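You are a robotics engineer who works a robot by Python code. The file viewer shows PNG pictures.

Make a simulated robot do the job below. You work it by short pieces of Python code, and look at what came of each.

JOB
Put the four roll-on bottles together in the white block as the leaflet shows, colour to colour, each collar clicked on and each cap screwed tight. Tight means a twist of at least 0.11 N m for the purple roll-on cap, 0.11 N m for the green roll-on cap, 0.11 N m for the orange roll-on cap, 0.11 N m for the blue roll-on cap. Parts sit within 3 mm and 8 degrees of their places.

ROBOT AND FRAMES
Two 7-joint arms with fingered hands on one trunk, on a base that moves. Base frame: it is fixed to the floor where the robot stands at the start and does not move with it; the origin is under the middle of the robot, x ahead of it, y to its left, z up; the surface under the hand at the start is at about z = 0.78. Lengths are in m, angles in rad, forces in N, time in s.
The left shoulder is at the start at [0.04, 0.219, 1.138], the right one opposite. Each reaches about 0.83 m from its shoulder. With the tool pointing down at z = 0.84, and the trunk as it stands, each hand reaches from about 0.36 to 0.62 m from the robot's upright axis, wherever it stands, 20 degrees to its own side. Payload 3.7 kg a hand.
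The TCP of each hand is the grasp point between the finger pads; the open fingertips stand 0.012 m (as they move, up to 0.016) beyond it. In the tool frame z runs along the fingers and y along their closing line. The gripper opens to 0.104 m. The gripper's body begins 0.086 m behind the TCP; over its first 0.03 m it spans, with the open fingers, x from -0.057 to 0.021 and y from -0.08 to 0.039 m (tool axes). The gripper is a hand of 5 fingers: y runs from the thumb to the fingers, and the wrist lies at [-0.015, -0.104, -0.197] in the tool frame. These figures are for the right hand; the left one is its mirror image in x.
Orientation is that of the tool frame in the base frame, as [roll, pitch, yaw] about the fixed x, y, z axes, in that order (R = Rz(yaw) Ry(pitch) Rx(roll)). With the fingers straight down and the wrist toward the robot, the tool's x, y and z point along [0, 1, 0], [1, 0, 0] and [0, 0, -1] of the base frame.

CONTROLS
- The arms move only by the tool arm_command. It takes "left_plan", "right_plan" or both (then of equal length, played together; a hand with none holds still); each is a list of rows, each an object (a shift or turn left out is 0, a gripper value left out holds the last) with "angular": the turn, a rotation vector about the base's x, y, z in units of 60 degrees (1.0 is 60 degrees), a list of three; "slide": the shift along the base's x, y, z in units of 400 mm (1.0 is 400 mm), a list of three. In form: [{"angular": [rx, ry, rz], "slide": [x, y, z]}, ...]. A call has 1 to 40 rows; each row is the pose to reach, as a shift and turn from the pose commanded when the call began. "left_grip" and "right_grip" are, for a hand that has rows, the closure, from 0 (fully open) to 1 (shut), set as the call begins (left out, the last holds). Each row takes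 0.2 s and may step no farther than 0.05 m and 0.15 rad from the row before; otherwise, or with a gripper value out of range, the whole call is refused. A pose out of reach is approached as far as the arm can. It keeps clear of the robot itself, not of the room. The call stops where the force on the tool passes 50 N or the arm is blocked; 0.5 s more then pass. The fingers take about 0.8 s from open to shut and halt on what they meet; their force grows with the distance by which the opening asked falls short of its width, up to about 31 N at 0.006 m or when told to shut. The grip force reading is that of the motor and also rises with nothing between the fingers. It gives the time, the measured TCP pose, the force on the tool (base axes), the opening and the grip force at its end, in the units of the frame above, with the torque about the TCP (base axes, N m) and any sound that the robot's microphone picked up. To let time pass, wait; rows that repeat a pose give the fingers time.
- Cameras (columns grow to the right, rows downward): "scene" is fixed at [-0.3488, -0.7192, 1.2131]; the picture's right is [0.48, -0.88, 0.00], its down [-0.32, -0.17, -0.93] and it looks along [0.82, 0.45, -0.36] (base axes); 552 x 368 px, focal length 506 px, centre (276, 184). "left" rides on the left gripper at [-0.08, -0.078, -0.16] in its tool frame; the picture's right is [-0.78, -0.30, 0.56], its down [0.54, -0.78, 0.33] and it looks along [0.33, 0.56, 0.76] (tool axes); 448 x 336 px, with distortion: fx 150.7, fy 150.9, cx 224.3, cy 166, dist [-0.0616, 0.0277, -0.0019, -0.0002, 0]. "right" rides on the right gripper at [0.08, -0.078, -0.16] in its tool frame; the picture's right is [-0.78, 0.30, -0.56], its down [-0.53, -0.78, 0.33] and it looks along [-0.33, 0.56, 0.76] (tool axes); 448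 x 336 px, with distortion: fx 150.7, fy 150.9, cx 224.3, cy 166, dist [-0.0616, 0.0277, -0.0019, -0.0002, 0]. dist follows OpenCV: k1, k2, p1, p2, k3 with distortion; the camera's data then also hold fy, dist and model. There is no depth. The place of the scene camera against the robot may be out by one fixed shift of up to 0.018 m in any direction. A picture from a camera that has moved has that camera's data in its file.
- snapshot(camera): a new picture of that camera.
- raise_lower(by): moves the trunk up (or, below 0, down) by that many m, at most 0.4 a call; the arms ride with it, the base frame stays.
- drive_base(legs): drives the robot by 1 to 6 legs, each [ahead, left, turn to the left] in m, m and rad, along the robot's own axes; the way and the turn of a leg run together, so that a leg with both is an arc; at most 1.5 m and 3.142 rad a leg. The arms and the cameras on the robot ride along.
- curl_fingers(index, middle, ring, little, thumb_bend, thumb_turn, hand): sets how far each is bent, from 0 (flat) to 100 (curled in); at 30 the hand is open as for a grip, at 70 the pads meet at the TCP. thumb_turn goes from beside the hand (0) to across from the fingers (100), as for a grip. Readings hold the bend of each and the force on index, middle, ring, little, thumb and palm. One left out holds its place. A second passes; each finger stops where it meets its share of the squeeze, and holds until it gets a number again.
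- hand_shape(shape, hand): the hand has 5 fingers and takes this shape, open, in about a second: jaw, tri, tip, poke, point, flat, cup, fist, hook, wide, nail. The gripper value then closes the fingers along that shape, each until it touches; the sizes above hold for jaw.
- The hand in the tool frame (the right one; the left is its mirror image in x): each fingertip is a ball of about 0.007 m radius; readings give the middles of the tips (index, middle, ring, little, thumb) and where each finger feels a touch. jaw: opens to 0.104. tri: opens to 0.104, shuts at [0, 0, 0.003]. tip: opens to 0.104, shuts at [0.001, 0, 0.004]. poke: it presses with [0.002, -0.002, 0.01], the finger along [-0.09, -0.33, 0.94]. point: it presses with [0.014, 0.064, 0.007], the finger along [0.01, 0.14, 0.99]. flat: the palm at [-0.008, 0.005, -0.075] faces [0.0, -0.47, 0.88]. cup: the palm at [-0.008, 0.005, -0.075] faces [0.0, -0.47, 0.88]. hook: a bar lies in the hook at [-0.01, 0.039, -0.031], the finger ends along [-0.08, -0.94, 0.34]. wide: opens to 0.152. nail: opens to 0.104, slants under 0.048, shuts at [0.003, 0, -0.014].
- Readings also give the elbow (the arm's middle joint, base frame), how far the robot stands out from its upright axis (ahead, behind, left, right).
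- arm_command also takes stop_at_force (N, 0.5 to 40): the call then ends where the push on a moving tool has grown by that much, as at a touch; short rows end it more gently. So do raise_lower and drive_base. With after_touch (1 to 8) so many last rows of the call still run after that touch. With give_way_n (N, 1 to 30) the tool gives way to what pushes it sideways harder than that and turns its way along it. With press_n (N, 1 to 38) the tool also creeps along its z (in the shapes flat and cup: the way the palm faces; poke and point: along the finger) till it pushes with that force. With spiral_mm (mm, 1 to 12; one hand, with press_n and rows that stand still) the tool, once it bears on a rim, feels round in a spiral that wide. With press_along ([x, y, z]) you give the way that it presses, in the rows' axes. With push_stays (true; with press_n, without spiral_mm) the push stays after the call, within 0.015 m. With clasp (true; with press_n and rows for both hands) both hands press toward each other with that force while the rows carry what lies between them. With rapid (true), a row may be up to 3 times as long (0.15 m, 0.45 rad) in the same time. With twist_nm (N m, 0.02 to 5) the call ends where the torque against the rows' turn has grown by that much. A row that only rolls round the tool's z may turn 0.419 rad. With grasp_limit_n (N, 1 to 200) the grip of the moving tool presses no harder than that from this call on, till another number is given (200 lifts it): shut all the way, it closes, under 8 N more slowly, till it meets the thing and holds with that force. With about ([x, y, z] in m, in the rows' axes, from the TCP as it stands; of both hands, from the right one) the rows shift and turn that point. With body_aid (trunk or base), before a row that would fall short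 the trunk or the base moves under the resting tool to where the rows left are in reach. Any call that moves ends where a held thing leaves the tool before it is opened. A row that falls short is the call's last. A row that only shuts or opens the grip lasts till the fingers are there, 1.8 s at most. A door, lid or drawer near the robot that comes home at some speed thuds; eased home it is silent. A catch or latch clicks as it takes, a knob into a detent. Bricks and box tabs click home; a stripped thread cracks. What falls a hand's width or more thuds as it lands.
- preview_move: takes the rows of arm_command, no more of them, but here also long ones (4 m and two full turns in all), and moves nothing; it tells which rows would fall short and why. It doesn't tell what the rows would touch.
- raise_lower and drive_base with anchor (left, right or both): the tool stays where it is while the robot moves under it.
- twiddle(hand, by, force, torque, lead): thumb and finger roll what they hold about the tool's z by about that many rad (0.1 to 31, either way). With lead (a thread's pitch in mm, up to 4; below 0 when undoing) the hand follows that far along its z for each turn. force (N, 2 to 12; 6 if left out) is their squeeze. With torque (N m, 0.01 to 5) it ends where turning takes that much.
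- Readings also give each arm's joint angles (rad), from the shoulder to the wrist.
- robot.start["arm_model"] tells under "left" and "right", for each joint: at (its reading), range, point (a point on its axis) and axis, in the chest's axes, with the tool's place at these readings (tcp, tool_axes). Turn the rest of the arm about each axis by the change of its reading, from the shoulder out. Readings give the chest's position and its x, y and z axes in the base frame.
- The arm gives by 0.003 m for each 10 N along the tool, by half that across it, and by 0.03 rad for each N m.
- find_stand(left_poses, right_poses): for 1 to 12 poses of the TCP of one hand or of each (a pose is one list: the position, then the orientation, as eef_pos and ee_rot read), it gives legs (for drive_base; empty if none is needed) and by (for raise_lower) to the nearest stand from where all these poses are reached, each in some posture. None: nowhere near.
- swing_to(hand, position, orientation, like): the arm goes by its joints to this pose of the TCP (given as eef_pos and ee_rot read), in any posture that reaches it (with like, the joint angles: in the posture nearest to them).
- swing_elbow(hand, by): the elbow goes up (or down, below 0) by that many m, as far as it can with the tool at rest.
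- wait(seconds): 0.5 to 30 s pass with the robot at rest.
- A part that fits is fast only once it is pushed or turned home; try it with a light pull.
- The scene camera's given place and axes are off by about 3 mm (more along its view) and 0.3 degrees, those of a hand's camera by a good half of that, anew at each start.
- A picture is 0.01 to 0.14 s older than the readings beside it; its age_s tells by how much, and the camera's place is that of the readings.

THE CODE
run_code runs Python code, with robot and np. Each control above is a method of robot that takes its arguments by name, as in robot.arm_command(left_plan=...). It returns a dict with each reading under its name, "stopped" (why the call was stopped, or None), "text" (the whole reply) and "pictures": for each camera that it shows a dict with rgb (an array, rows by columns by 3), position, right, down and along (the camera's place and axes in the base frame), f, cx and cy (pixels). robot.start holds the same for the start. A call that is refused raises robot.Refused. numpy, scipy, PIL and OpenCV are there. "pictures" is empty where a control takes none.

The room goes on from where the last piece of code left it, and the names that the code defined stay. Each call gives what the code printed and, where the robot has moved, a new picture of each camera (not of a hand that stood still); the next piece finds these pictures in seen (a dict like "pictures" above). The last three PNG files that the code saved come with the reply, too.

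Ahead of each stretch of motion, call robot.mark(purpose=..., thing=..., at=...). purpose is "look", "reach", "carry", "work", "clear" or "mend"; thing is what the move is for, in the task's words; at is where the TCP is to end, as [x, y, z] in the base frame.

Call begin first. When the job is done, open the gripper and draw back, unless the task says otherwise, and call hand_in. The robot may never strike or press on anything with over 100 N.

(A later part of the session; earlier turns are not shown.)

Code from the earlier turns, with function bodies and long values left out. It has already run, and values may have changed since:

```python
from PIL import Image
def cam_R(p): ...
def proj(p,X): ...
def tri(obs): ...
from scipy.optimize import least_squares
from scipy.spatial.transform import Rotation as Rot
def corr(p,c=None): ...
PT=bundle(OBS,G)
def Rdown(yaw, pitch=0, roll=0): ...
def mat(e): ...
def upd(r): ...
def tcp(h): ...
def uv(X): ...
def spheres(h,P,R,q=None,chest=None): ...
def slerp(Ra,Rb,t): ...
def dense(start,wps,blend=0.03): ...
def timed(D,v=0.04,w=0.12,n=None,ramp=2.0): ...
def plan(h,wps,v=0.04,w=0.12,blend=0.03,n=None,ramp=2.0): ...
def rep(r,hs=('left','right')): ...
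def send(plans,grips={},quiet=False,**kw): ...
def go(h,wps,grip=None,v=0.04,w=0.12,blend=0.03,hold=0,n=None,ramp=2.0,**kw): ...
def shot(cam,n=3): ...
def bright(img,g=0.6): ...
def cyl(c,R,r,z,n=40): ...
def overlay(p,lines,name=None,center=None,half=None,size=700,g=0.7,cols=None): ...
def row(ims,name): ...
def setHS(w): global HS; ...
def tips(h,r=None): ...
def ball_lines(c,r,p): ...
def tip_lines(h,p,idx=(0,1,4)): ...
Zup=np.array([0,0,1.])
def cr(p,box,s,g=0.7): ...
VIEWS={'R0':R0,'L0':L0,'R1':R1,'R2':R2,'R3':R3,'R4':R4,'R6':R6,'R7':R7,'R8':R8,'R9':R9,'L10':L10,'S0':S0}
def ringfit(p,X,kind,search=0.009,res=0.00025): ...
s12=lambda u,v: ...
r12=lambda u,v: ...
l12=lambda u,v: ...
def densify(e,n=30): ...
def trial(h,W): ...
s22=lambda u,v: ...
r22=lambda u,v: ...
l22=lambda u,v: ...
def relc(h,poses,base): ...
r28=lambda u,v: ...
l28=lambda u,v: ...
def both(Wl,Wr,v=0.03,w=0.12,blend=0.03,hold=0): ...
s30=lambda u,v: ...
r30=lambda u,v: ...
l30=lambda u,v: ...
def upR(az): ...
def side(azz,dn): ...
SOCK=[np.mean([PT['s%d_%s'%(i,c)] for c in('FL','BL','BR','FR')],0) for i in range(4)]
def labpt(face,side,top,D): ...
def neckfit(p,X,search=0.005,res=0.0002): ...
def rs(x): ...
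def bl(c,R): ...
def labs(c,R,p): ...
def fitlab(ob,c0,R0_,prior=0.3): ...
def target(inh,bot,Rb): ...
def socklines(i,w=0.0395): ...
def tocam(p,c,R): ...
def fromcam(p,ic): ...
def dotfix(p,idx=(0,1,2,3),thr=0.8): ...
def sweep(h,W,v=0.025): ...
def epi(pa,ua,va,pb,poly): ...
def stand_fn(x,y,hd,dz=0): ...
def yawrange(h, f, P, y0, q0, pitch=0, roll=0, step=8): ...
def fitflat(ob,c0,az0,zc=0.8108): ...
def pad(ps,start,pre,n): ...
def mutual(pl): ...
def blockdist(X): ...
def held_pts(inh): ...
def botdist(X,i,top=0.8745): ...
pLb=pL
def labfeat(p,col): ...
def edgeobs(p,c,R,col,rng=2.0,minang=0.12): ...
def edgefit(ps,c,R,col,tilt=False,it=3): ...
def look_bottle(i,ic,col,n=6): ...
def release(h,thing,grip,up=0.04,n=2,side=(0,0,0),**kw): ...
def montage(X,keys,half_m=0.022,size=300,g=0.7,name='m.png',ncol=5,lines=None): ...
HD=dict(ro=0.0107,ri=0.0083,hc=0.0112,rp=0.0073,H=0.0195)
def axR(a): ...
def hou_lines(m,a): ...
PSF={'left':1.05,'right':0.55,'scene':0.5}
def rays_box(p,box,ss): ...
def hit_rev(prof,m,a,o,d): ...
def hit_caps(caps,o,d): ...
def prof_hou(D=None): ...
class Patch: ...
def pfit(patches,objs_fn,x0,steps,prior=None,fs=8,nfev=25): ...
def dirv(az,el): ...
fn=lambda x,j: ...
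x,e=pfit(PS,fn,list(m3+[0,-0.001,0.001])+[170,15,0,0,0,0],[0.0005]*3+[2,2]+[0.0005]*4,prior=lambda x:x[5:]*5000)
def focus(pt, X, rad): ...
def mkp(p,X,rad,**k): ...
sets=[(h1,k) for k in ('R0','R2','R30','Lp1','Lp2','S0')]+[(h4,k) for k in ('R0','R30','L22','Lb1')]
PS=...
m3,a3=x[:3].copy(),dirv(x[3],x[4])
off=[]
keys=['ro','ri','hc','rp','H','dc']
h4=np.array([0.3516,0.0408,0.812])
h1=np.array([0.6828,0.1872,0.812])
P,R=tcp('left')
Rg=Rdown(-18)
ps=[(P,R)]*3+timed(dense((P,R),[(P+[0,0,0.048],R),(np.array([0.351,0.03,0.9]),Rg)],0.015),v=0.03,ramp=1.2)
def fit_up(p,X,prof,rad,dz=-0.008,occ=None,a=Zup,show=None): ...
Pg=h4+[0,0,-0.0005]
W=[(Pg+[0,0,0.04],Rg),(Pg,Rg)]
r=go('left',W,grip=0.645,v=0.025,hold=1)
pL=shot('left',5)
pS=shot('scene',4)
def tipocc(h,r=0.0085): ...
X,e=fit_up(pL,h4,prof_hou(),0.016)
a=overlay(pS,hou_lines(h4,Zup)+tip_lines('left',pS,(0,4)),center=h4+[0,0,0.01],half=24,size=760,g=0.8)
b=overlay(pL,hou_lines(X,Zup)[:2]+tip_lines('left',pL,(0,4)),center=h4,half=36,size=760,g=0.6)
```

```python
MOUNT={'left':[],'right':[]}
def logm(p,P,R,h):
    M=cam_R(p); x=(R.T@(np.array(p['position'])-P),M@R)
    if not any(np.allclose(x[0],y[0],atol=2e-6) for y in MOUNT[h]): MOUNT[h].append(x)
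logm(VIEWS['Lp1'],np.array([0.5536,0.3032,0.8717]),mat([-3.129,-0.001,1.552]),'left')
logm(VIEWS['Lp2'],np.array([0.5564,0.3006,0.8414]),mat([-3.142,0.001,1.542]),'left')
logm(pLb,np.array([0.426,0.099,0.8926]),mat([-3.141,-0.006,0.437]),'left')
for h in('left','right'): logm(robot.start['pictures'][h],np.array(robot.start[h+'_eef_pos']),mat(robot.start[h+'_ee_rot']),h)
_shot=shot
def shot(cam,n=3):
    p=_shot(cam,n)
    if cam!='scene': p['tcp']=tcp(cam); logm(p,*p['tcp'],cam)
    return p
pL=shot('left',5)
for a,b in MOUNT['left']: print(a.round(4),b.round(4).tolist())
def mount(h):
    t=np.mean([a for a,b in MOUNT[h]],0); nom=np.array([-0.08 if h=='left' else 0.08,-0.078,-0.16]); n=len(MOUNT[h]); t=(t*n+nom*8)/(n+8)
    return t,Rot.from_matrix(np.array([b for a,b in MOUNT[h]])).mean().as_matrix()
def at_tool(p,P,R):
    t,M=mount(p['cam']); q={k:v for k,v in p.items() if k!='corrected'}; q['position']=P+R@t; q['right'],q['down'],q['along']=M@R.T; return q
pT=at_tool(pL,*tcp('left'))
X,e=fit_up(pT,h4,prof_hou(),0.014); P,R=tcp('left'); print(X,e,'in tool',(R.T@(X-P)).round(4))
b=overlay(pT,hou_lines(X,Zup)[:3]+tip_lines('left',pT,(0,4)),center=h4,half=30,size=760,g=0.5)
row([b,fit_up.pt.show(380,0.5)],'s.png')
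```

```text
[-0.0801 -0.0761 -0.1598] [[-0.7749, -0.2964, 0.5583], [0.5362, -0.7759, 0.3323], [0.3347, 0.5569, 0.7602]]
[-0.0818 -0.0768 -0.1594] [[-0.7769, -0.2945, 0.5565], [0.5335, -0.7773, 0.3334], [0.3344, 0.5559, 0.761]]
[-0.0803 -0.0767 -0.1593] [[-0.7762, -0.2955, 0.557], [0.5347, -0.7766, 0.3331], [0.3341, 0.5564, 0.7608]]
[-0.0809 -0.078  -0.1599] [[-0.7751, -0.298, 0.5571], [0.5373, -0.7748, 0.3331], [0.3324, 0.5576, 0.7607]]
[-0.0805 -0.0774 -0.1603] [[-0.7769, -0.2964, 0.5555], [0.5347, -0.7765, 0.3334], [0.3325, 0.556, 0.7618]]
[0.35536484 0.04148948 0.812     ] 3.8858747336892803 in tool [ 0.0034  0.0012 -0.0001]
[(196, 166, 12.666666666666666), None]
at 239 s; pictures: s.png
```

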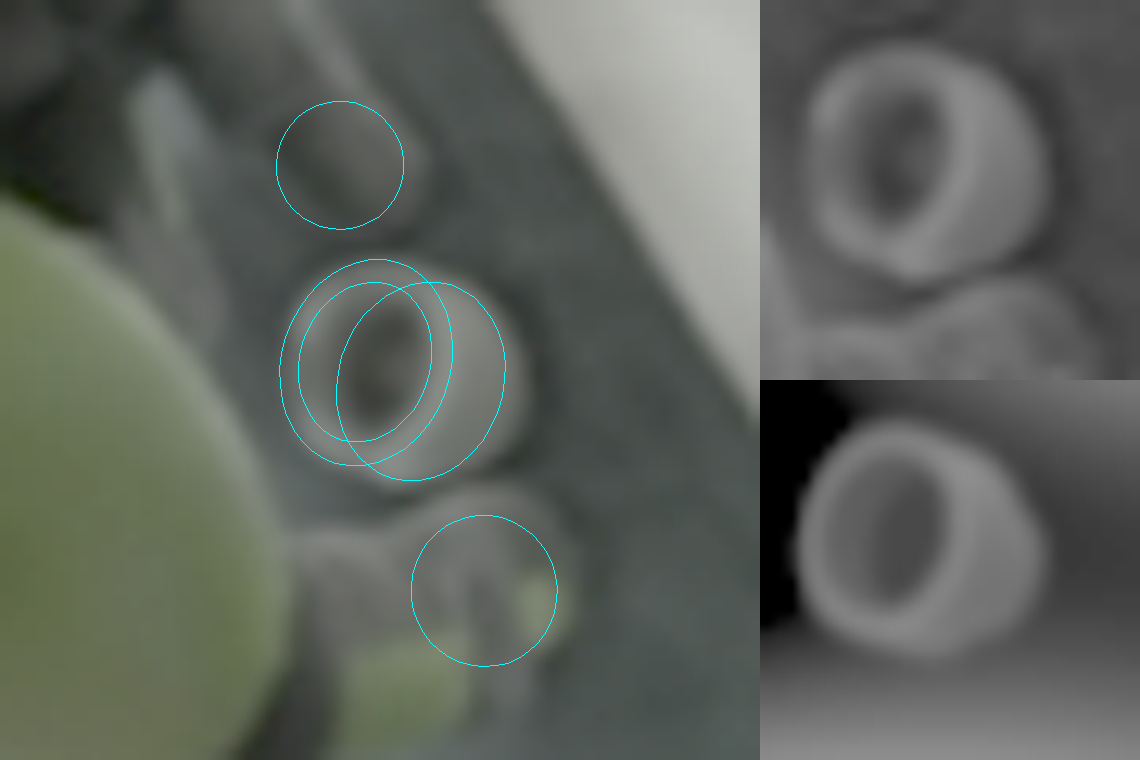

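```python
r=robot.snapshot(camera='left'); print([k for k in r.keys()]); print(r['text'][:600])
pL=shot('left',10); pT=at_tool(pL,*tcp('left'))
a=overlay(pT,[],center=h4,half=36,size=760,g=0.5)
p0=VIEWS['Lh0']; P0,R0_=np.array([0.3515,0.0315,0.8977]),mat([3.14,-0.005,1.256]); q=at_tool(p0,P0,R0_)
b=overlay(q,[ball_lines(P0+R0_@np.array(t),0.007,q) for t in ([-0.001,0.0582,0.0017],[0,-0.059,0.0027],[0.0094,-0.0038,-0.0423])],center=P0,half=66,size=760,g=0.6)
row([a,b],'s.png')
```

```text
['stopped', 'text', 'taken', 'pictures']
taken
[(190, 160, 10.555555555555555), (161, 128, 5.757575757575758)]
at 239 s; pictures: s.png
```

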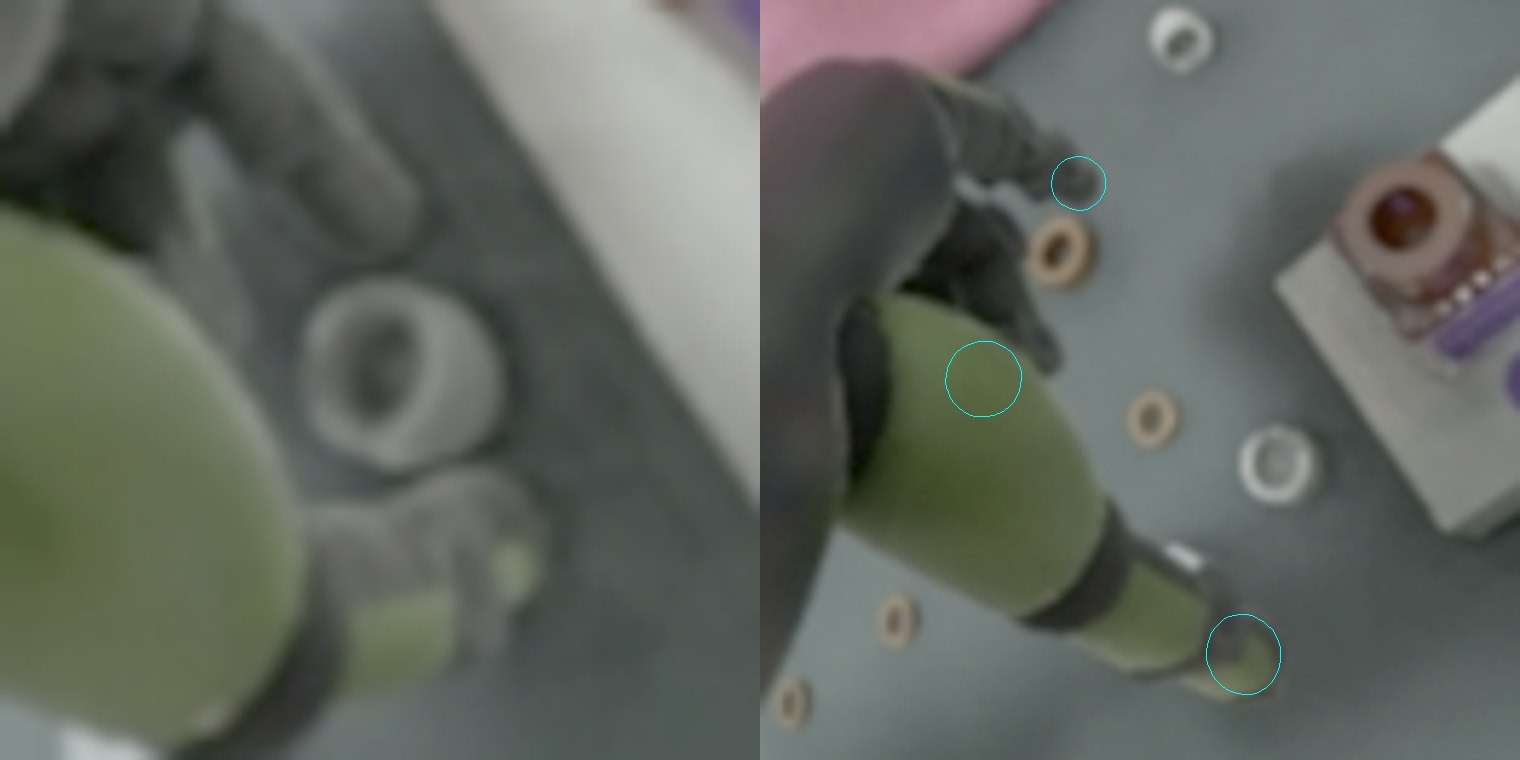

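```python
P,R=tcp('left'); P1=P+R@np.array([0.003,0.0003,0])
r=send({'left':[(P1,R)]*2})
P,R=tcp('left')
r=send({'left':[(P,R)]*5},{'left':1.0},grasp_limit_n=7); print(r['left_fingertips'])
pL=shot('left',6); pT=at_tool(pL,*tcp('left')); P,R=tcp('left')
X,e=fit_up(pT,P*[1,1,0]+[0,0,0.812],prof_hou(),0.013); print(X,e,'in tool',(R.T@(X-P)).round(4))
a=overlay(pT,[],center=X,half=30,size=760,g=0.5)
b=overlay(pT,hou_lines(X,Zup)[:3]+tip_lines('left',pT,(0,4)),center=X,half=30,size=760,g=0.5)
row([a,b],'s.png')
```

```text
t 239.1 stopped: None
  left pos [0.3541, 0.0424, 0.8116] rot [3.14, 0.004, 1.254] F [0.3, -0.6, -0.8] T [0.01, 0.0, -0.01] w 0.0336 gf 0.1 ff [0.0, 0.0, 0.0, 0.0, 0.0, 0.0] q [1.18, 0.6, -1.71, 2.31, 0.44, -1.44, 1.48]
  > left joints allow a turn about the tool's z of: [1.047, -1.396]
t 241.4 stopped: None
  left pos [0.3541, 0.0423, 0.8119] rot [3.14, 0.004, 1.254] F [-0.28, -0.04, 0.04] T [0.03, 0.02, -0.02] w 0.0141 gf 7.0 ff [7.5, 0.0, 0.0, 0.0, 7.4, 0.0] q [1.18, 0.6, -1.71, 2.31, 0.44, -1.44, 1.48]
  > left_touch: [[-0.0005, 0.0121, 0.0036], -, -, -, [-0.0008, -0.0082, 0.0028]]
  > left joints allow a turn about the tool's z of: [1.047, -1.396]
[[-0.0005, 0.0157, 0.0036], [0.0093, -0.0024, -0.058], [0.0244, -0.0065, -0.0658], [0.0365, -0.0064, -0.0698], [0.0006, -0.0146, 0.0024]]
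[0.35517433 0.04182349 0.812     ] 3.463550860345864 in tool [-0.0001  0.0012 -0.0001]
[(196, 163, 12.666666666666666), (196, 163, 12.666666666666666)]
at 241 s; pictures: scene, left, s.png
```

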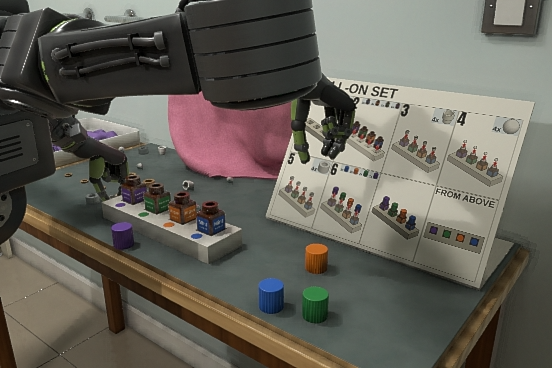

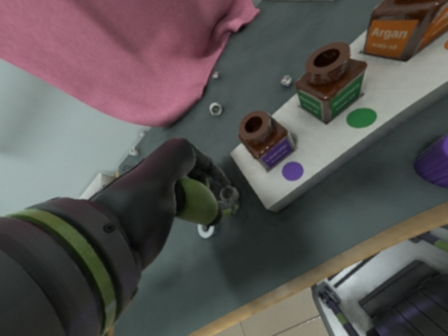

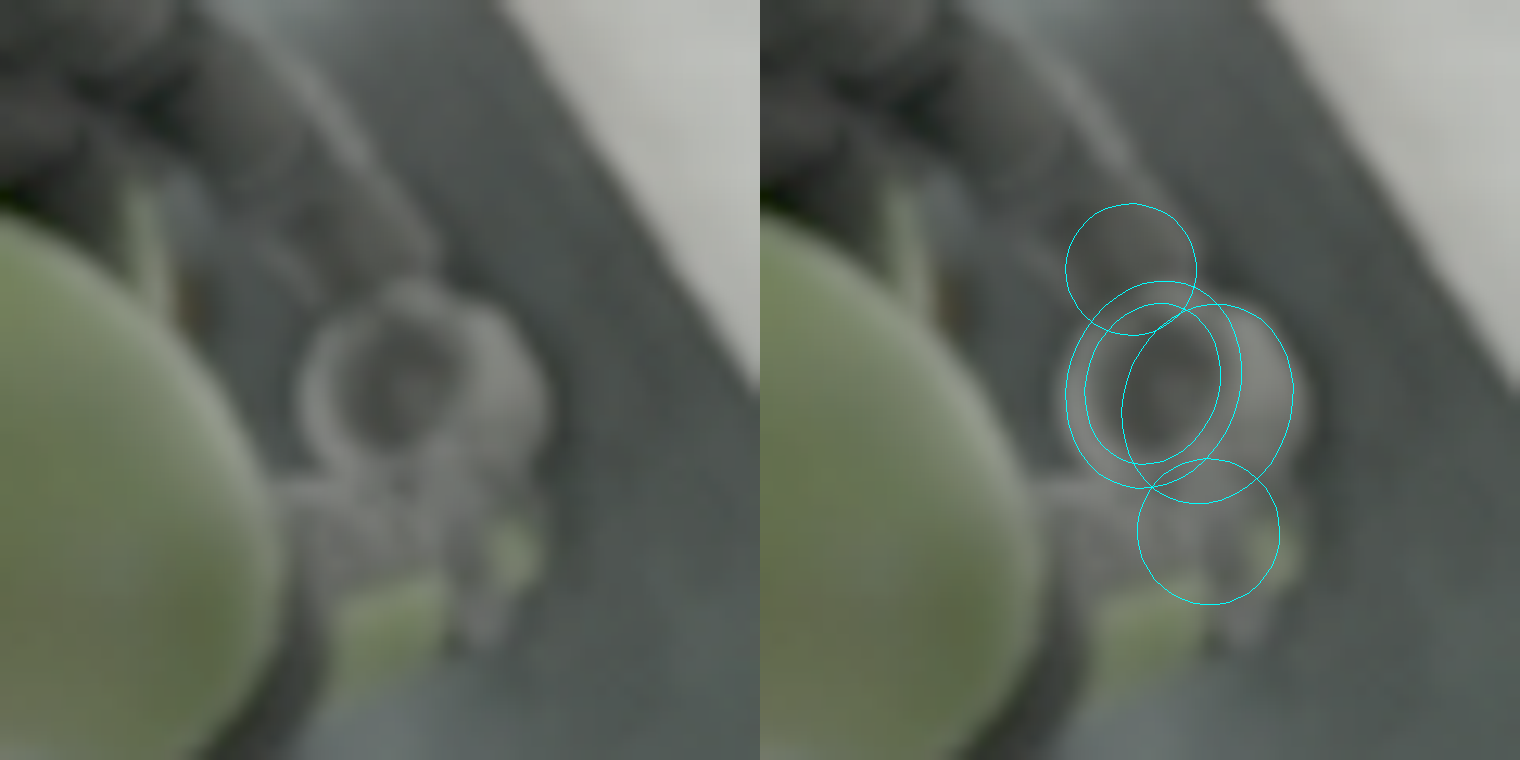

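```python
for i in range(3):
    Xd=np.array(PT['dot%d'%i]); Y,s=ringfit(pT,Xd,'dot',search=0.006); Z,s2=neckfit(pT,SOCK[i]+[0,0,0.048],search=0.006); print(i,((Y-Xd)*1000).round(1),round(s,2),((Z-SOCK[i])*1000).round(1),round(s2,2))
for n in ('ballD','ballC'):
    print(n, proj(corr(pT),PT[n]))
L=[cyl(PT['dot%d'%i],np.eye(3),0.01,0) for i in range(3)]+[cyl(SOCK[i],np.eye(3),0.0079,0.048) for i in range(3)]+[ball_lines(PT['ballD'],0.0083,pT)]+hou_lines(m3,a3)[:1]+[np.array([PT[k] for k in ('bk_FR','bk_FL','bk_BL','bk_BR')])[1:3]]+[cyl(PT['col3'],np.eye(3),0.014,0)]
overlay(pT,L,name='l.png',center=[0.37,-0.03,0.83],half=110,size=1100,g=0.6)
pS=shot('scene',6); pSf=dotfix(pS)
overlay(pSf,hou_lines(h4,Zup)[:1]+tip_lines('left',pSf,(0,4)),name='s.png',center=h4+[0,0,0.01],half=20,size=760,g=0.7);
```

```text
0 [-1.   0.8  0. ] 0.97 [-1.8  0.4 48. ] 0.99
1 [-1.2  1.5  0. ] 0.97 [-2.   2.2 48. ] 0.99
code69:16: RuntimeWarning: invalid value encountered in scalar divide
  return X+[A[i+n,j+n],B[i+n,j+n],0],float((w*t).sum()/np.sqrt((w*w).sum()*(t*t).sum()))
2 [-1.5  5.3  0. ] 0.33 [ 6.2  6.2 48. ] nan
ballD [[285.10870605  79.40940242]]
ballC [[214.70331967  74.93960586]]
dotfix scene 4 [0.6 0.1 0. ]
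at 241 s; pictures: l.png, s.png
```

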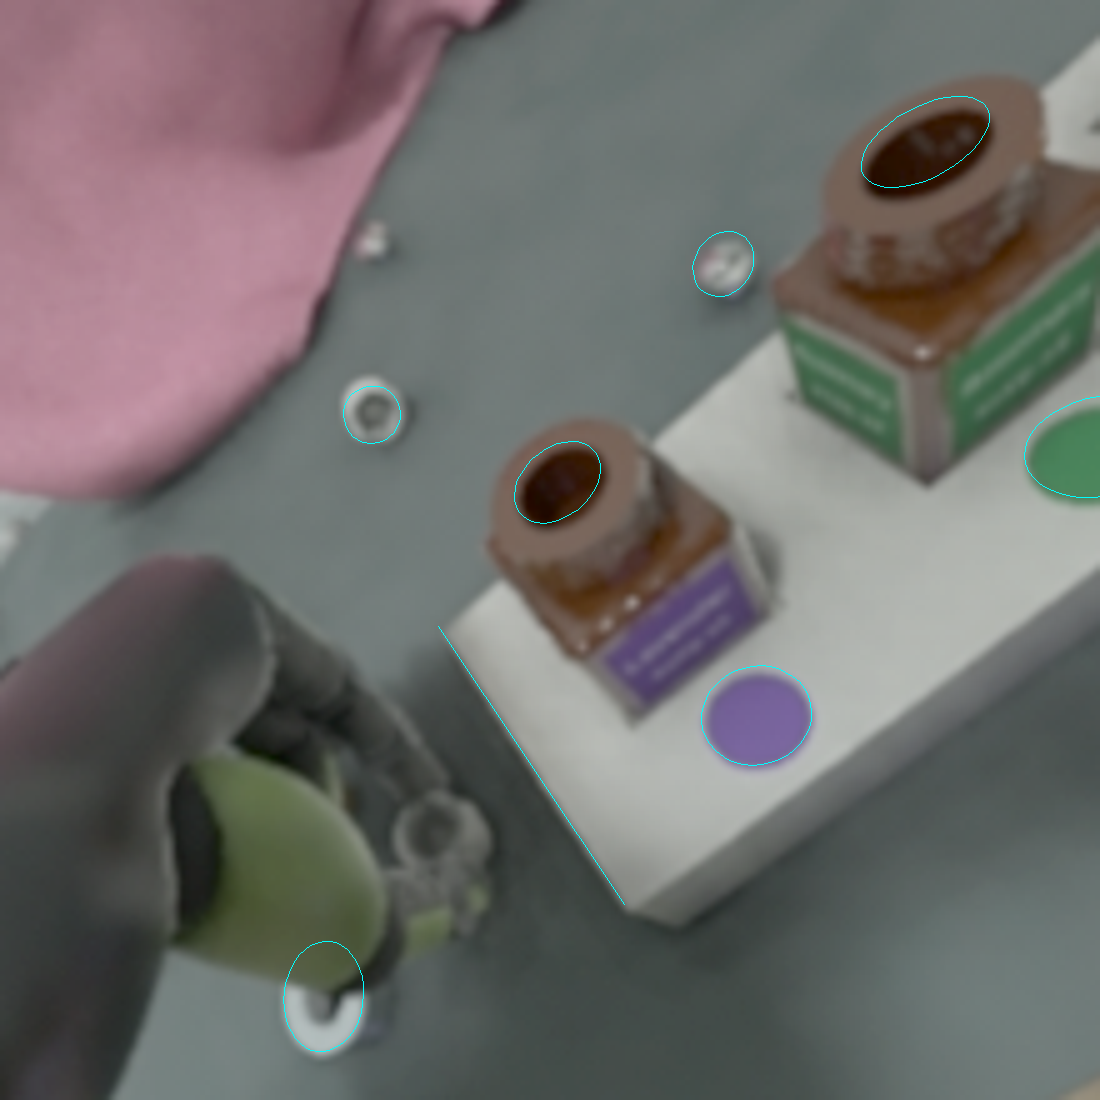

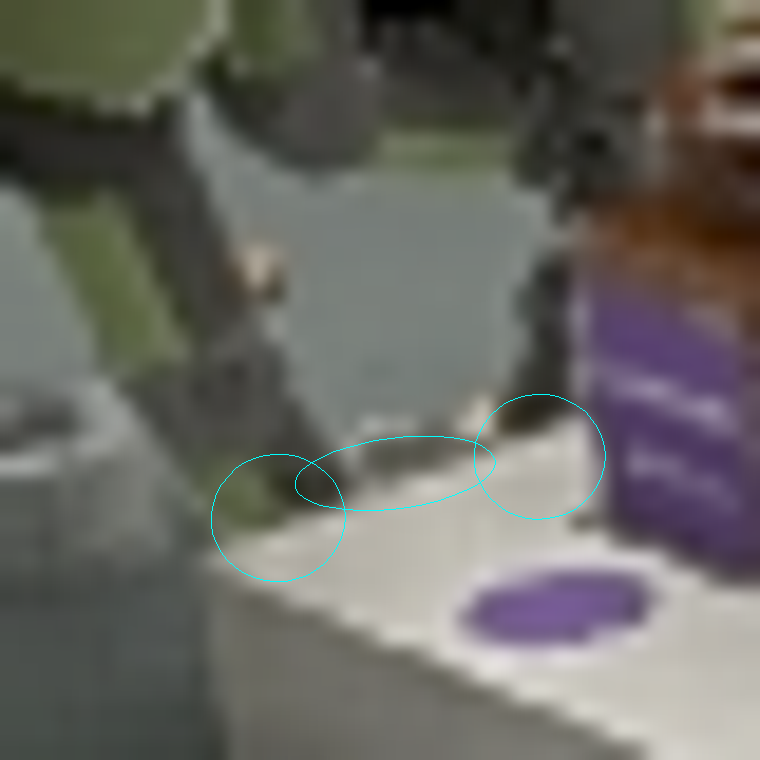

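```python
NECK=np.array([SOCK[i]+[0,0,0.048] for i in range(4)]); DOT=np.array([PT['dot%d'%i] for i in range(4)])
def inview(p,X,m=10):
    q=proj(corr(p),X)[0]; return m<q[0]<p['rgb'].shape[1]-m and m<q[1]<p['rgb'].shape[0]-m
def feats(p,necks=range(4),thr=0.93):
    o={}
    for i in range(4):
        if inview(p,DOT[i],14):
            Y,s=ringfit(p,DOT[i],'dot',search=0.005)
            if s>thr-0.04: o[('d',i)]=proj(corr(p),Y)[0]
        if i in necks and inview(p,NECK[i],14):
            Y,s=neckfit(p,NECK[i],search=0.005)
            if s>thr: o[('n',i)]=proj(corr(p),Y)[0]
    return o
def moved(p,x):
    q=dict(corr(p)); q['position']=q['position']+x[:3]; q['right'],q['down'],q['along']=cam_R(q)@Rot.from_rotvec(x[3:]).as_matrix().T; return q
VS=[VIEWS['S2'],VIEWS['Lh0'],pT,VIEWS['Lp3'],VIEWS['Lb1'],pSf]
FS=[feats(p,thr=0.9 if p['cam']=='scene' else 0.93) for p in VS]; print([sorted(f) for f in FS])
def rs(x):
    N=NECK+np.c_[x[:8].reshape(4,2),np.full(4,x[8])]*0.001; o=[]
    for j,(p,f) in enumerate(zip(VS,FS)):
        y=x[9+6*j:15+6*j]; q=moved(p,y*0.001); o+=list(y/np.array([1,1,1,2,2,2])*(0.25 if p['cam']!='scene' else 0.6))
        for (k,i),u in f.items(): o+=list(proj(q,(DOT if k=='d' else N)[i])[0]-u)
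    return np.array(o+list(x[:8]*0.15))
s=least_squares(rs,np.zeros(9+6*len(VS)),loss='soft_l1',f_scale=0.4); print(s.x[:9].round(2),np.sqrt(np.mean(s.fun**2)))
NECK=NECK+np.c_[s.x[:8].reshape(4,2),np.full(4,s.x[8])]*0.001; print(NECK.round(4))
def fixview(p,necks=range(4),thr=0.93):
    f=feats(p,necks,thr)
    def rs(y):
        q=moved(p,y*0.001); o=list(y/np.array([1,1,1,2,2,2])*0.25)
        for (k,i),u in f.items(): o+=list(proj(q,(DOT if k=='d' else NECK)[i])[0]-u)
        return np.array(o)
    s=least_squares(rs,np.zeros(6),loss='soft_l1',f_scale=0.4); print('fixview',p['cam'],sorted(f),s.x.round(1),s.fun[6:].round(1)); return moved(p,s.x*0.001)
P,R=tcp('left'); inH=R.T@(X-P); print(inH)
Ri=Rdown(-50); Pi=NECK[2]+[0,0,0.003+HD['H']]-Ri@inH
W=[(P+[0.002,0.002,0.075],R),(np.array([0.35,-0.03,0.925]),slerp(R,Ri,0.4)),(Pi+[0.003,0.01,0.02],slerp(R,Ri,0.97)),(Pi,Ri)]
setHS(0.02); trial('left',W)
print(min(botdist(Pp-[0,0,0.02],i)-0.01 for Pp,Rp in plan('left',W[:3],v=0.01) for i in (0,1)))
```

```text
[[('d', 0), ('d', 1), ('d', 2), ('d', 3), ('n', 1), ('n', 2), ('n', 3)], [('d', 0), ('d', 1), ('d', 2), ('n', 0), ('n', 1), ('n', 2)], [('d', 0), ('d', 1), ('n', 0), ('n', 1)], [('d', 0), ('d', 1), ('d', 2), ('n', 1), ('n', 2)], [('d', 0), ('d', 1), ('d', 2), ('d', 3), ('n', 1)], [('d', 0), ('d', 1), ('d', 2), ('d', 3), ('n', 1), ('n', 2), ('n', 3)]]
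[ 0.22 -0.51 -0.04  0.08 -0.24  0.52 -0.02 -0.02 -0.18] 0.08100134922343462
[[ 0.3435 -0.0345  0.8742]
 [ 0.3311 -0.1049  0.8742]
 [ 0.3184 -0.1756  0.8742]
 [ 0.3066 -0.247   0.8742]]
[-1.18516137e-04  1.16946516e-03 -9.76643047e-05]
10 every row is in reach | q [ 1.39 -0.   -1.58  1.95  0.82 -1.33  1.13] 0.0001 0.018 ('table', 1)
0.011022467342070732
at 241 s; pictures: scene
```

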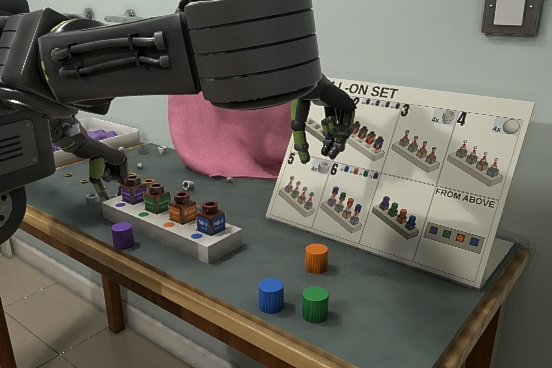

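```python
W=[(P+[0.002,0.002,0.095],R),(np.array([0.345,-0.03,0.93]),slerp(R,Ri,0.4)),(Pi+[0.003,0.01,0.022],slerp(R,Ri,0.97)),(Pi,Ri)]
robot.mark(purpose='carry',thing='white housing',at=(Pi-[0,0,0.012]).tolist())
r=go('left',W,v=0.04,hold=2)
prof_neck=([(0.014,-0.015),(0.014,0),(0.0079,0),(0.0079,-0.02)],[0,1,2])
def look_part(i,prof,inH,rad=0.013,dz=-0.008,lines=None,h='left',fit_tilt=False,inA=None,necks=None):
    pS=shot('scene',8); pL=shot(h,6); P,R=tcp(h); pT=at_tool(pL,P,R)
    pSf=fixview(pS,[k for k in range(4) if k!=i] if necks is None else necks,0.9); pLf=fixview(pT,[k for k in range(4) if k!=i] if necks is None else necks)
    X0=P+R@inH; a=Zup if inA is None else R@inA
    c0,_=fromcam(pLf,tocam(pT,X0,np.eye(3)))
    X,e=fit_up(pLf,c0,prof,rad,dz,a=a); ptL=fit_up.pt
    Rc=cam_R(pSf); ptS=mkp(pSf,X+a*dz,rad+0.001)
    y,e2=pfit([ptS],lambda x,_:[(prof,X+x[0]*Rc[0]+x[1]*Rc[1],a)],[0,0],[0.0005]*2,nfev=12); XS=X+y[0]*Rc[0]+y[1]*Rc[1]
    X3,er=tri([(pLf,*proj(pLf,X)[0]),(pSf,*proj(pSf,XS)[0])])
    f=lambda v:((v-NECK[i])*1000).round(1)
    print('pred',f(c0),'left',f(X),'scene shift',(y*1000).round(1),'tri',f(X3),'err',np.round(er[0]*2000,1),'res',round(e,1),round(e2,1))
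    L=(lines or (lambda m,a:hou_lines(m,a)))(X3,a)+[cyl(NECK[i],np.eye(3),0.0079,0),cyl(NECK[i],np.eye(3),0.014,0)]
    cols=[(0,255,255)]*(len(L)-2)+[(255,255,0)]*2
    A=overlay(pSf,L,center=NECK[i]+[0,0,0.01],half=18,size=700,g=0.7,cols=cols); B=overlay(pLf,L,center=NECK[i]+[0,0,0.012],half=26,size=700,g=0.55,cols=cols)
    row([A,B],'s.png'); row([overlay(pSf,[],center=NECK[i]+[0,0,0.01],half=18,size=520,g=0.7),overlay(pLf,[],center=NECK[i]+[0,0,0.012],half=26,size=520,g=0.55),ptS.show(260),ptL.show(260,0.55)],'l.png')
    look_part.v=(pSf,pLf)
    return X3,X
X3,XL=look_part(2,prof_hou(),inH)
```

```text
t 244.2 stopped: None
  left pos [0.3178, -0.1729, 0.8979] rot [3.141, -0.003, 0.701] F [-0.18, 0.14, -0.54] T [0.04, 0.04, 0.0] w 0.0142 gf 7.0 ff [7.2, 0.1, 0.0, 0.0, 7.2, 0.0] q [1.4, -0.0, -1.58, 1.96, 0.82, -1.33, 1.15]
  > left_touch: [[-0.0002, 0.0112, 0.0045], -, -, -, [0.0, -0.0097, 0.0034]]
  > left joints allow a turn about the tool's z of: [2.269, -1.222]
fixview scene [('d', 0), ('d', 1), ('d', 2), ('d', 3), ('n', 0), ('n', 1), ('n', 3)] [-0.   0.2 -0.1 -0.1  0.1  0.1] [ 0.   0.   0.  -0.   0.1 -0.  -0.1 -0.   0.1 -0.  -0.1  0.  -0.1  0. ]
fixview left [('d', 3), ('n', 0), ('n', 1), ('n', 3)] [ 0.7  0.   0.2  0.1 -0.5 -0.7] [ 0.  -0.1 -0.2  0.1  0.   0.1  0.  -0. ]
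pred [ 0.8  1.7 24.1] left [ 1.   1.1 24.1] scene shift [0. 0.] tri [ 1.   1.1 24.1] err 0.0 res 5.1 10.5
[(163, 171, 19.444444444444443), (206, 167, 13.461538461538462)]
[(163, 171, 14.444444444444445), (206, 167, 10.0), None, None]
at 244 s; pictures: scene, left, s.png, l.png
```

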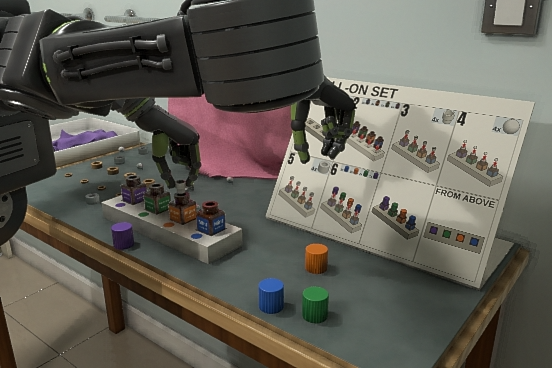

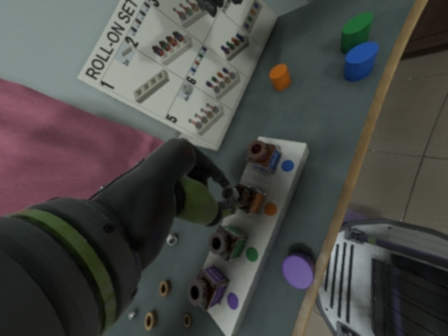

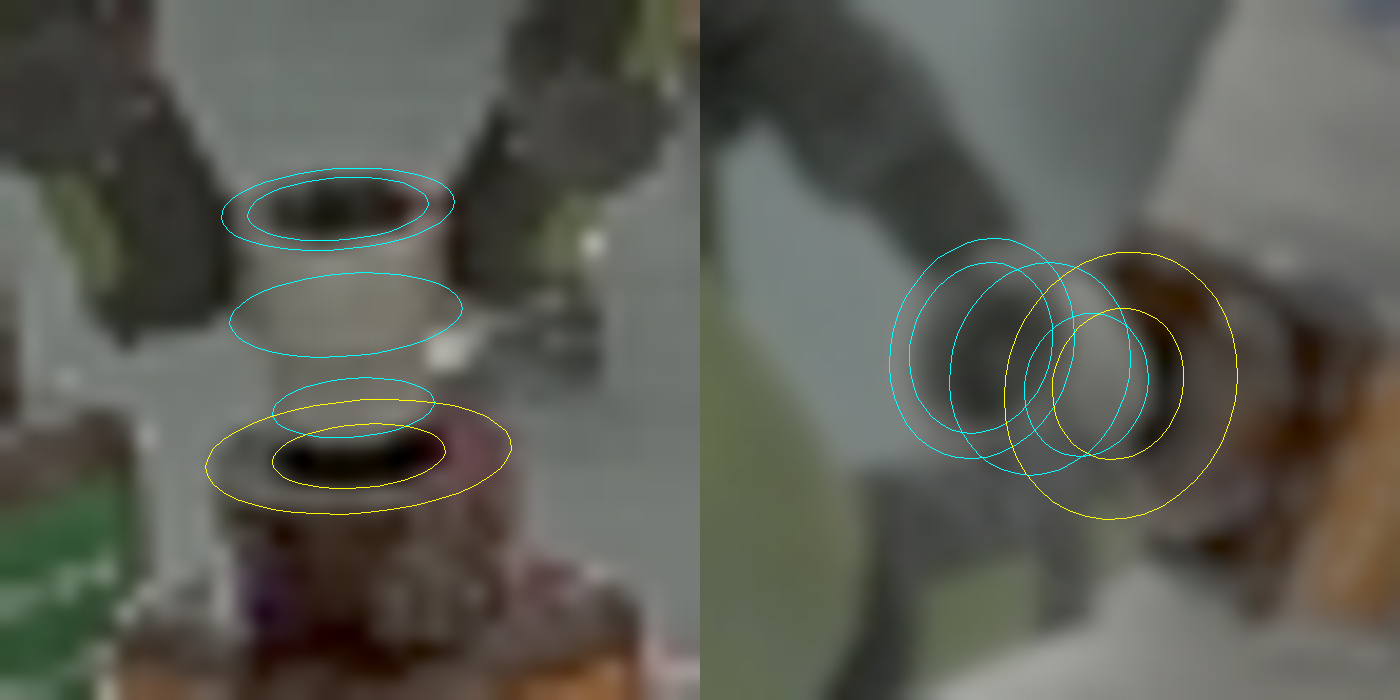

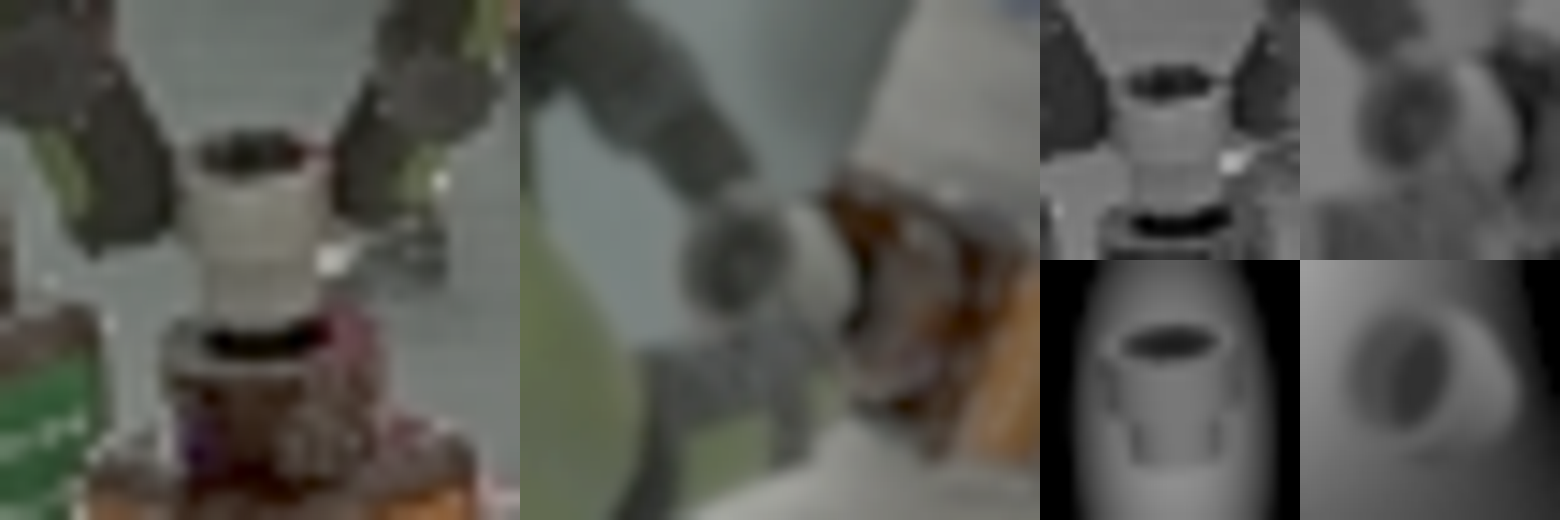

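```python
P,R=tcp('left'); d=np.array([-0.0009,-0.0014,0])
ps=[(P+d+[0,0,-z],R) for z in (0.0005,0.0015,0.004,0.007,0.010,0.013,0.0155)]
r=send({'left':ps},stop_at_force=2.5); print(tcp('left')[0]-P)
X3,XL=look_part(2,prof_hou(),inH)
```

```text
t 246.4 stopped: stopped in row 7 (left hand): the force on the tool changed by as much as was asked; the commanded pose now lies on the row's line, as far along as the tool got
  left pos [0.317, -0.1752, 0.8836] rot [3.141, -0.002, 0.701] F [-0.7, 0.7, -0.3] T [-0.02, -0.02, 0.02] w 0.0142 gf 6.7 ff [7.5, 0.1, 0.1, 0.1, 8.2, 0.1] q [1.37, -0.01, -1.61, 1.94, 0.79, -1.32, 1.15]
  > left_touch: [[0.0001, 0.0105, 0.0042], -, -, -, [0.0001, -0.0089, 0.0042]]
  > left joints allow a turn about the tool's z of: [2.269, -1.222]
  > stopped in row 7 (left hand): the force on the tool changed by as much as was asked; the commanded pose now lies on the row's line, as far along as the tool got
[-0.0008 -0.0023 -0.0143]
fixview scene [('d', 0), ('d', 2), ('d', 3), ('n', 0), ('n', 1), ('n', 3)] [-0.   0.  -0.1 -0.1  0.1  0.3] [ 0.   0.  -0.   0.  -0.2 -0.   0.1 -0.  -0.1  0.   0.   0. ]
fixview left [('d', 3), ('n', 0), ('n', 1), ('n', 3)] [ 1.4 -0.5  0.3 -0.5 -0.9 -0.2] [ 0.1 -0.  -0.1 -0.  -0.  -0.  -0.  -0. ]
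pred [ 0.8 -1.2  9.9] left [ 0.8 -1.2  9.9] scene shift [ 0.7 -0.6] tri [ 1.  -1.4 10.2] err 0.9 res 4.8 10.2
[(163, 171, 19.444444444444443), (200, 167, 13.461538461538462)]
[(163, 171, 14.444444444444445), (200, 167, 10.0), None, None]
at 246 s; pictures: scene, left, s.png, l.png
```

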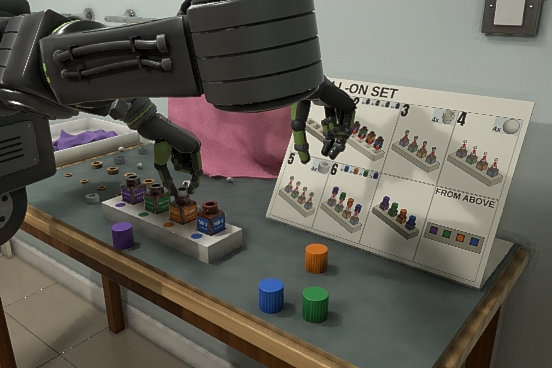

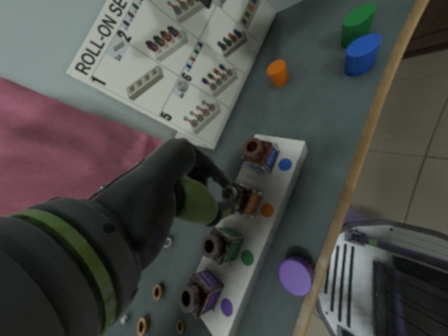

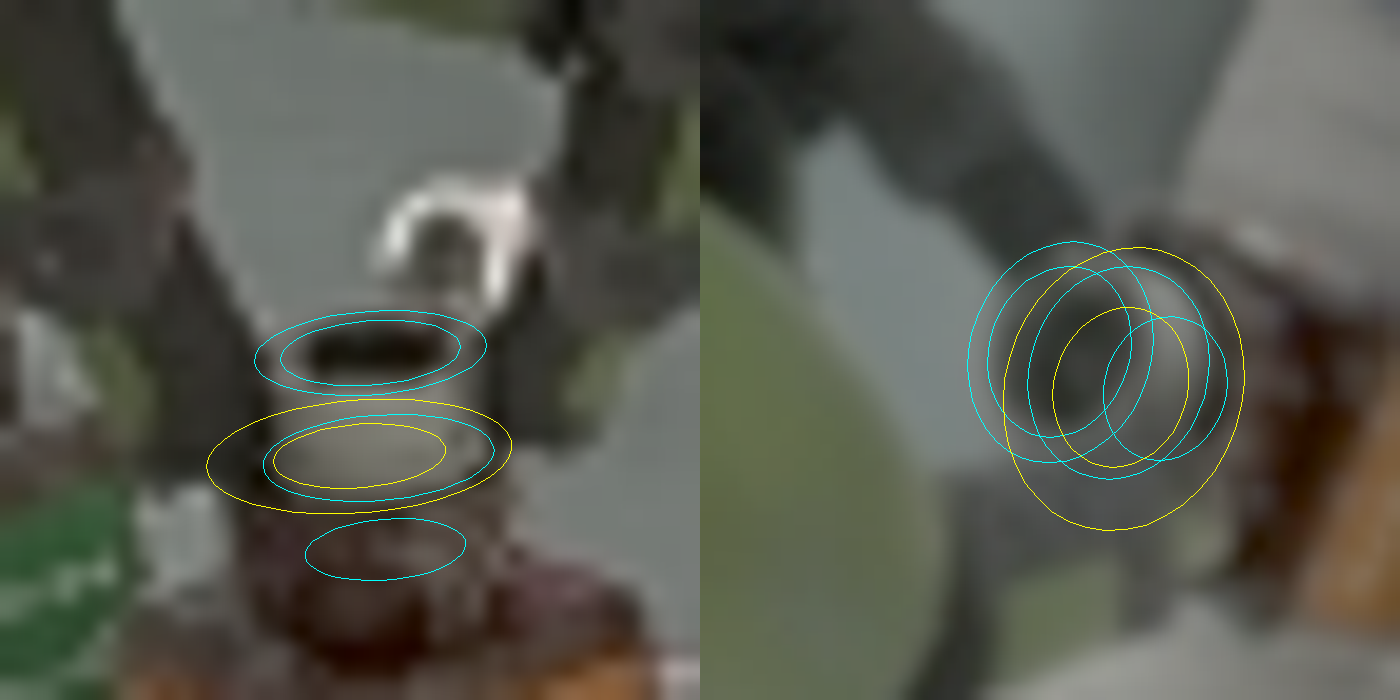

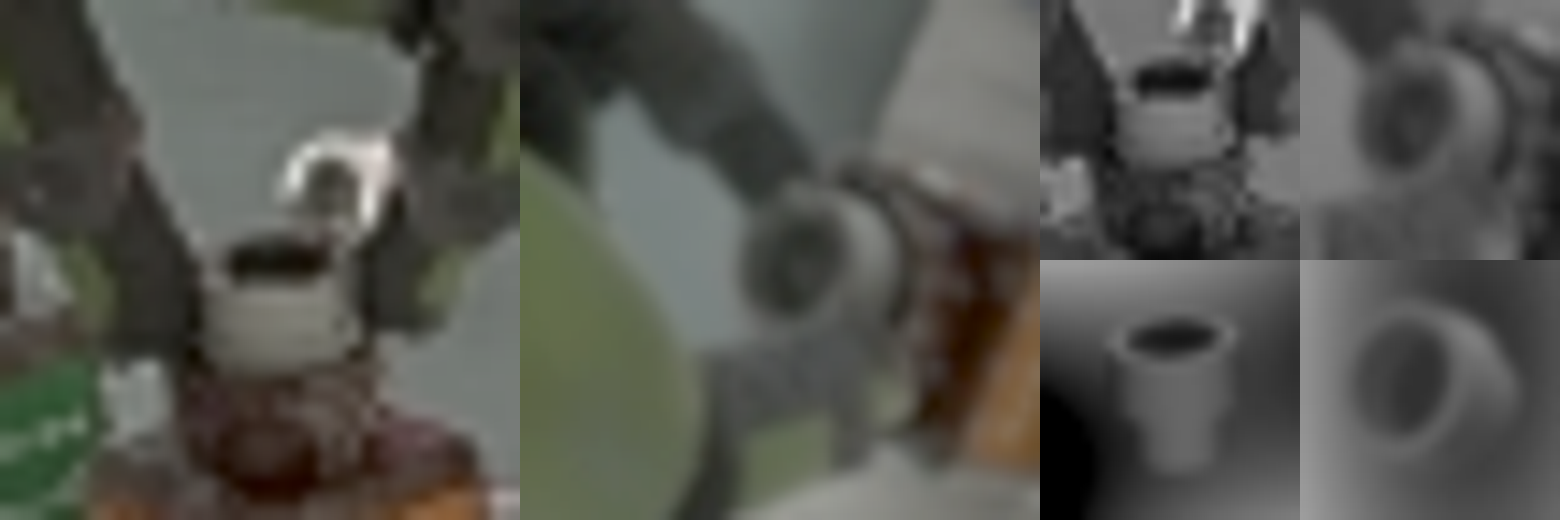

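```python
Rg=Rdown(-12); Pg=h1+[0,0,0.0003]
P,R=tcp('left'); setHS(0.038)
W=[(np.array([0.40,-0.07,0.925]),slerp(R,Rg,0.25)),(np.array([0.53,0.17,0.89]),slerp(R,Rg,0.9)),(Pg+[-0.012,0,0.034],Rg),(Pg+[0,0,0.02],Rg)]
trial('left',[(P+[0,0,0.03],R)]+W+[(Pg,Rg)])
def toweldist(sp):
    best=9
    for c_,r_ in sp:
        u,v,z=uv(c_); uu=np.interp(z,[0.79,0.86,0.95,1.14],[0.585,0.605,0.62,0.638]); vv=np.interp(z,[0.79,0.85,0.95,1.14],[0.2,0.24,0.26,0.27])
        best=min(best,np.hypot(max(0,uu-u),max(0,v-vv))-r_)
    return best
print([round(toweldist(spheres('left',Pp,Rp)),3) for Pp,Rp in plan('left',[(P+[0,0,0.03],R)]+W+[(Pg,Rg)])])
```

```text
18 every row is in reach | q [ 1.3   0.47 -1.48  0.95  1.16 -0.79  0.39] 0.0001 0.008 ('table', 0)
[np.float64(0.214), np.float64(0.209), np.float64(0.192), np.float64(0.175), np.float64(0.158), np.float64(0.145), np.float64(0.133), np.float64(0.12), np.float64(0.107), np.float64(0.094), np.float64(0.081), np.float64(0.066), np.float64(0.036), np.float64(0.008), np.float64(0.004), np.float64(0.013), np.float64(0.018), np.float64(0.02)]
at 246 s; pictures: scene
```

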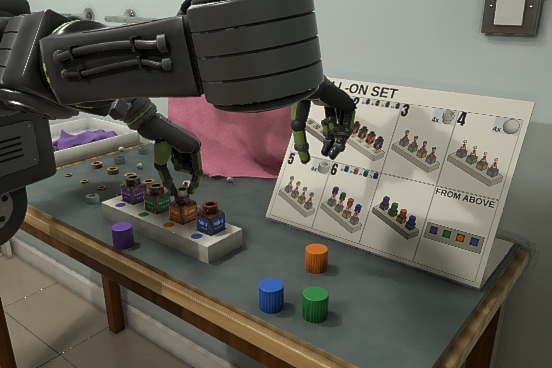

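```python
r=release('left','white housing',0.64,up=0.028,n=2)
W=[(np.array([0.40,-0.07,0.925]),slerp(R,Rg,0.25)),(np.array([0.54,0.19,0.89]),slerp(R,Rg,0.9)),(Pg+[-0.014,0.008,0.036],Rg),(Pg+[0,0,0.02],Rg)]
robot.mark(purpose='reach',thing='white housing',at=Pg.tolist())
r=go('left',W,v=0.045,hold=1)
pS=shot('scene',8); pL=shot('left',8); pT=at_tool(pL,*tcp('left')); P,R=tcp('left'); VIEWS['Lh1']=pT
pSf=fixview(pS,[0,1,3],0.9); VIEWS['S3']=pSf
X,e=fit_up(pT,h1,prof_hou(),0.014); print(X,e,'in tool',(R.T@(X-P)).round(4))
a=overlay(pSf,hou_lines(NECK[2]+[0,0,0.0105],Zup)[:3],center=NECK[2],half=18,size=700,g=0.7)
b=overlay(pT,hou_lines(X,Zup)[:3]+tip_lines('left',pT,(0,4)),center=X+[0.02,-0.01,0],half=50,size=800,g=0.6)
row([a,b],'s.png')
montage(np.array(PT['hou2']),[pT],size=600,name='l.png',half_m=0.03);
```

```text
t 248.7 stopped: None
  left pos [0.3175, -0.1773, 0.9134] rot [3.141, -0.002, 0.701] F [0.5, 0.2, 0.7] T [0.01, -0.02, 0.01] w 0.0384 gf 0.1 ff [0.1, 0.0, 0.0, 0.0, 0.1, 0.1] q [1.42, -0.02, -1.55, 1.95, 0.85, -1.35, 1.13]
  > left joints allow a turn about the tool's z of: [2.269, -1.222]
t 252.6 stopped: None
  left pos [0.6801, 0.1901, 0.83] rot [3.141, 0.002, 1.364] F [0.1, 0.2, -0.3] T [0.02, 0.01, 0.01] w 0.0384 gf 0.2 ff [0.0, 0.0, 0.0, 0.1, 0.0, 0.0] q [1.31, 0.5, -1.44, 1.03, 1.13, -0.84, 0.42]
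  > left joints allow a turn about the tool's z of: [0.698, -1.396]
fixview scene [('d', 0), ('d', 1), ('d', 2), ('d', 3), ('n', 0), ('n', 3)] [-0.   0.2 -0.1 -0.   0.2  0.1] [ 0.   0.  -0.  -0.   0.1  0.  -0.  -0.  -0.   0.  -0.1  0. ]
[0.68314895 0.18623528 0.812     ] 3.651174162898675 in tool [-0.0031  0.0038  0.018 ]
[(163, 176, 19.444444444444443), (183, 128, 8.0)]
at 253 s; pictures: scene, left, s.png, l.png
```

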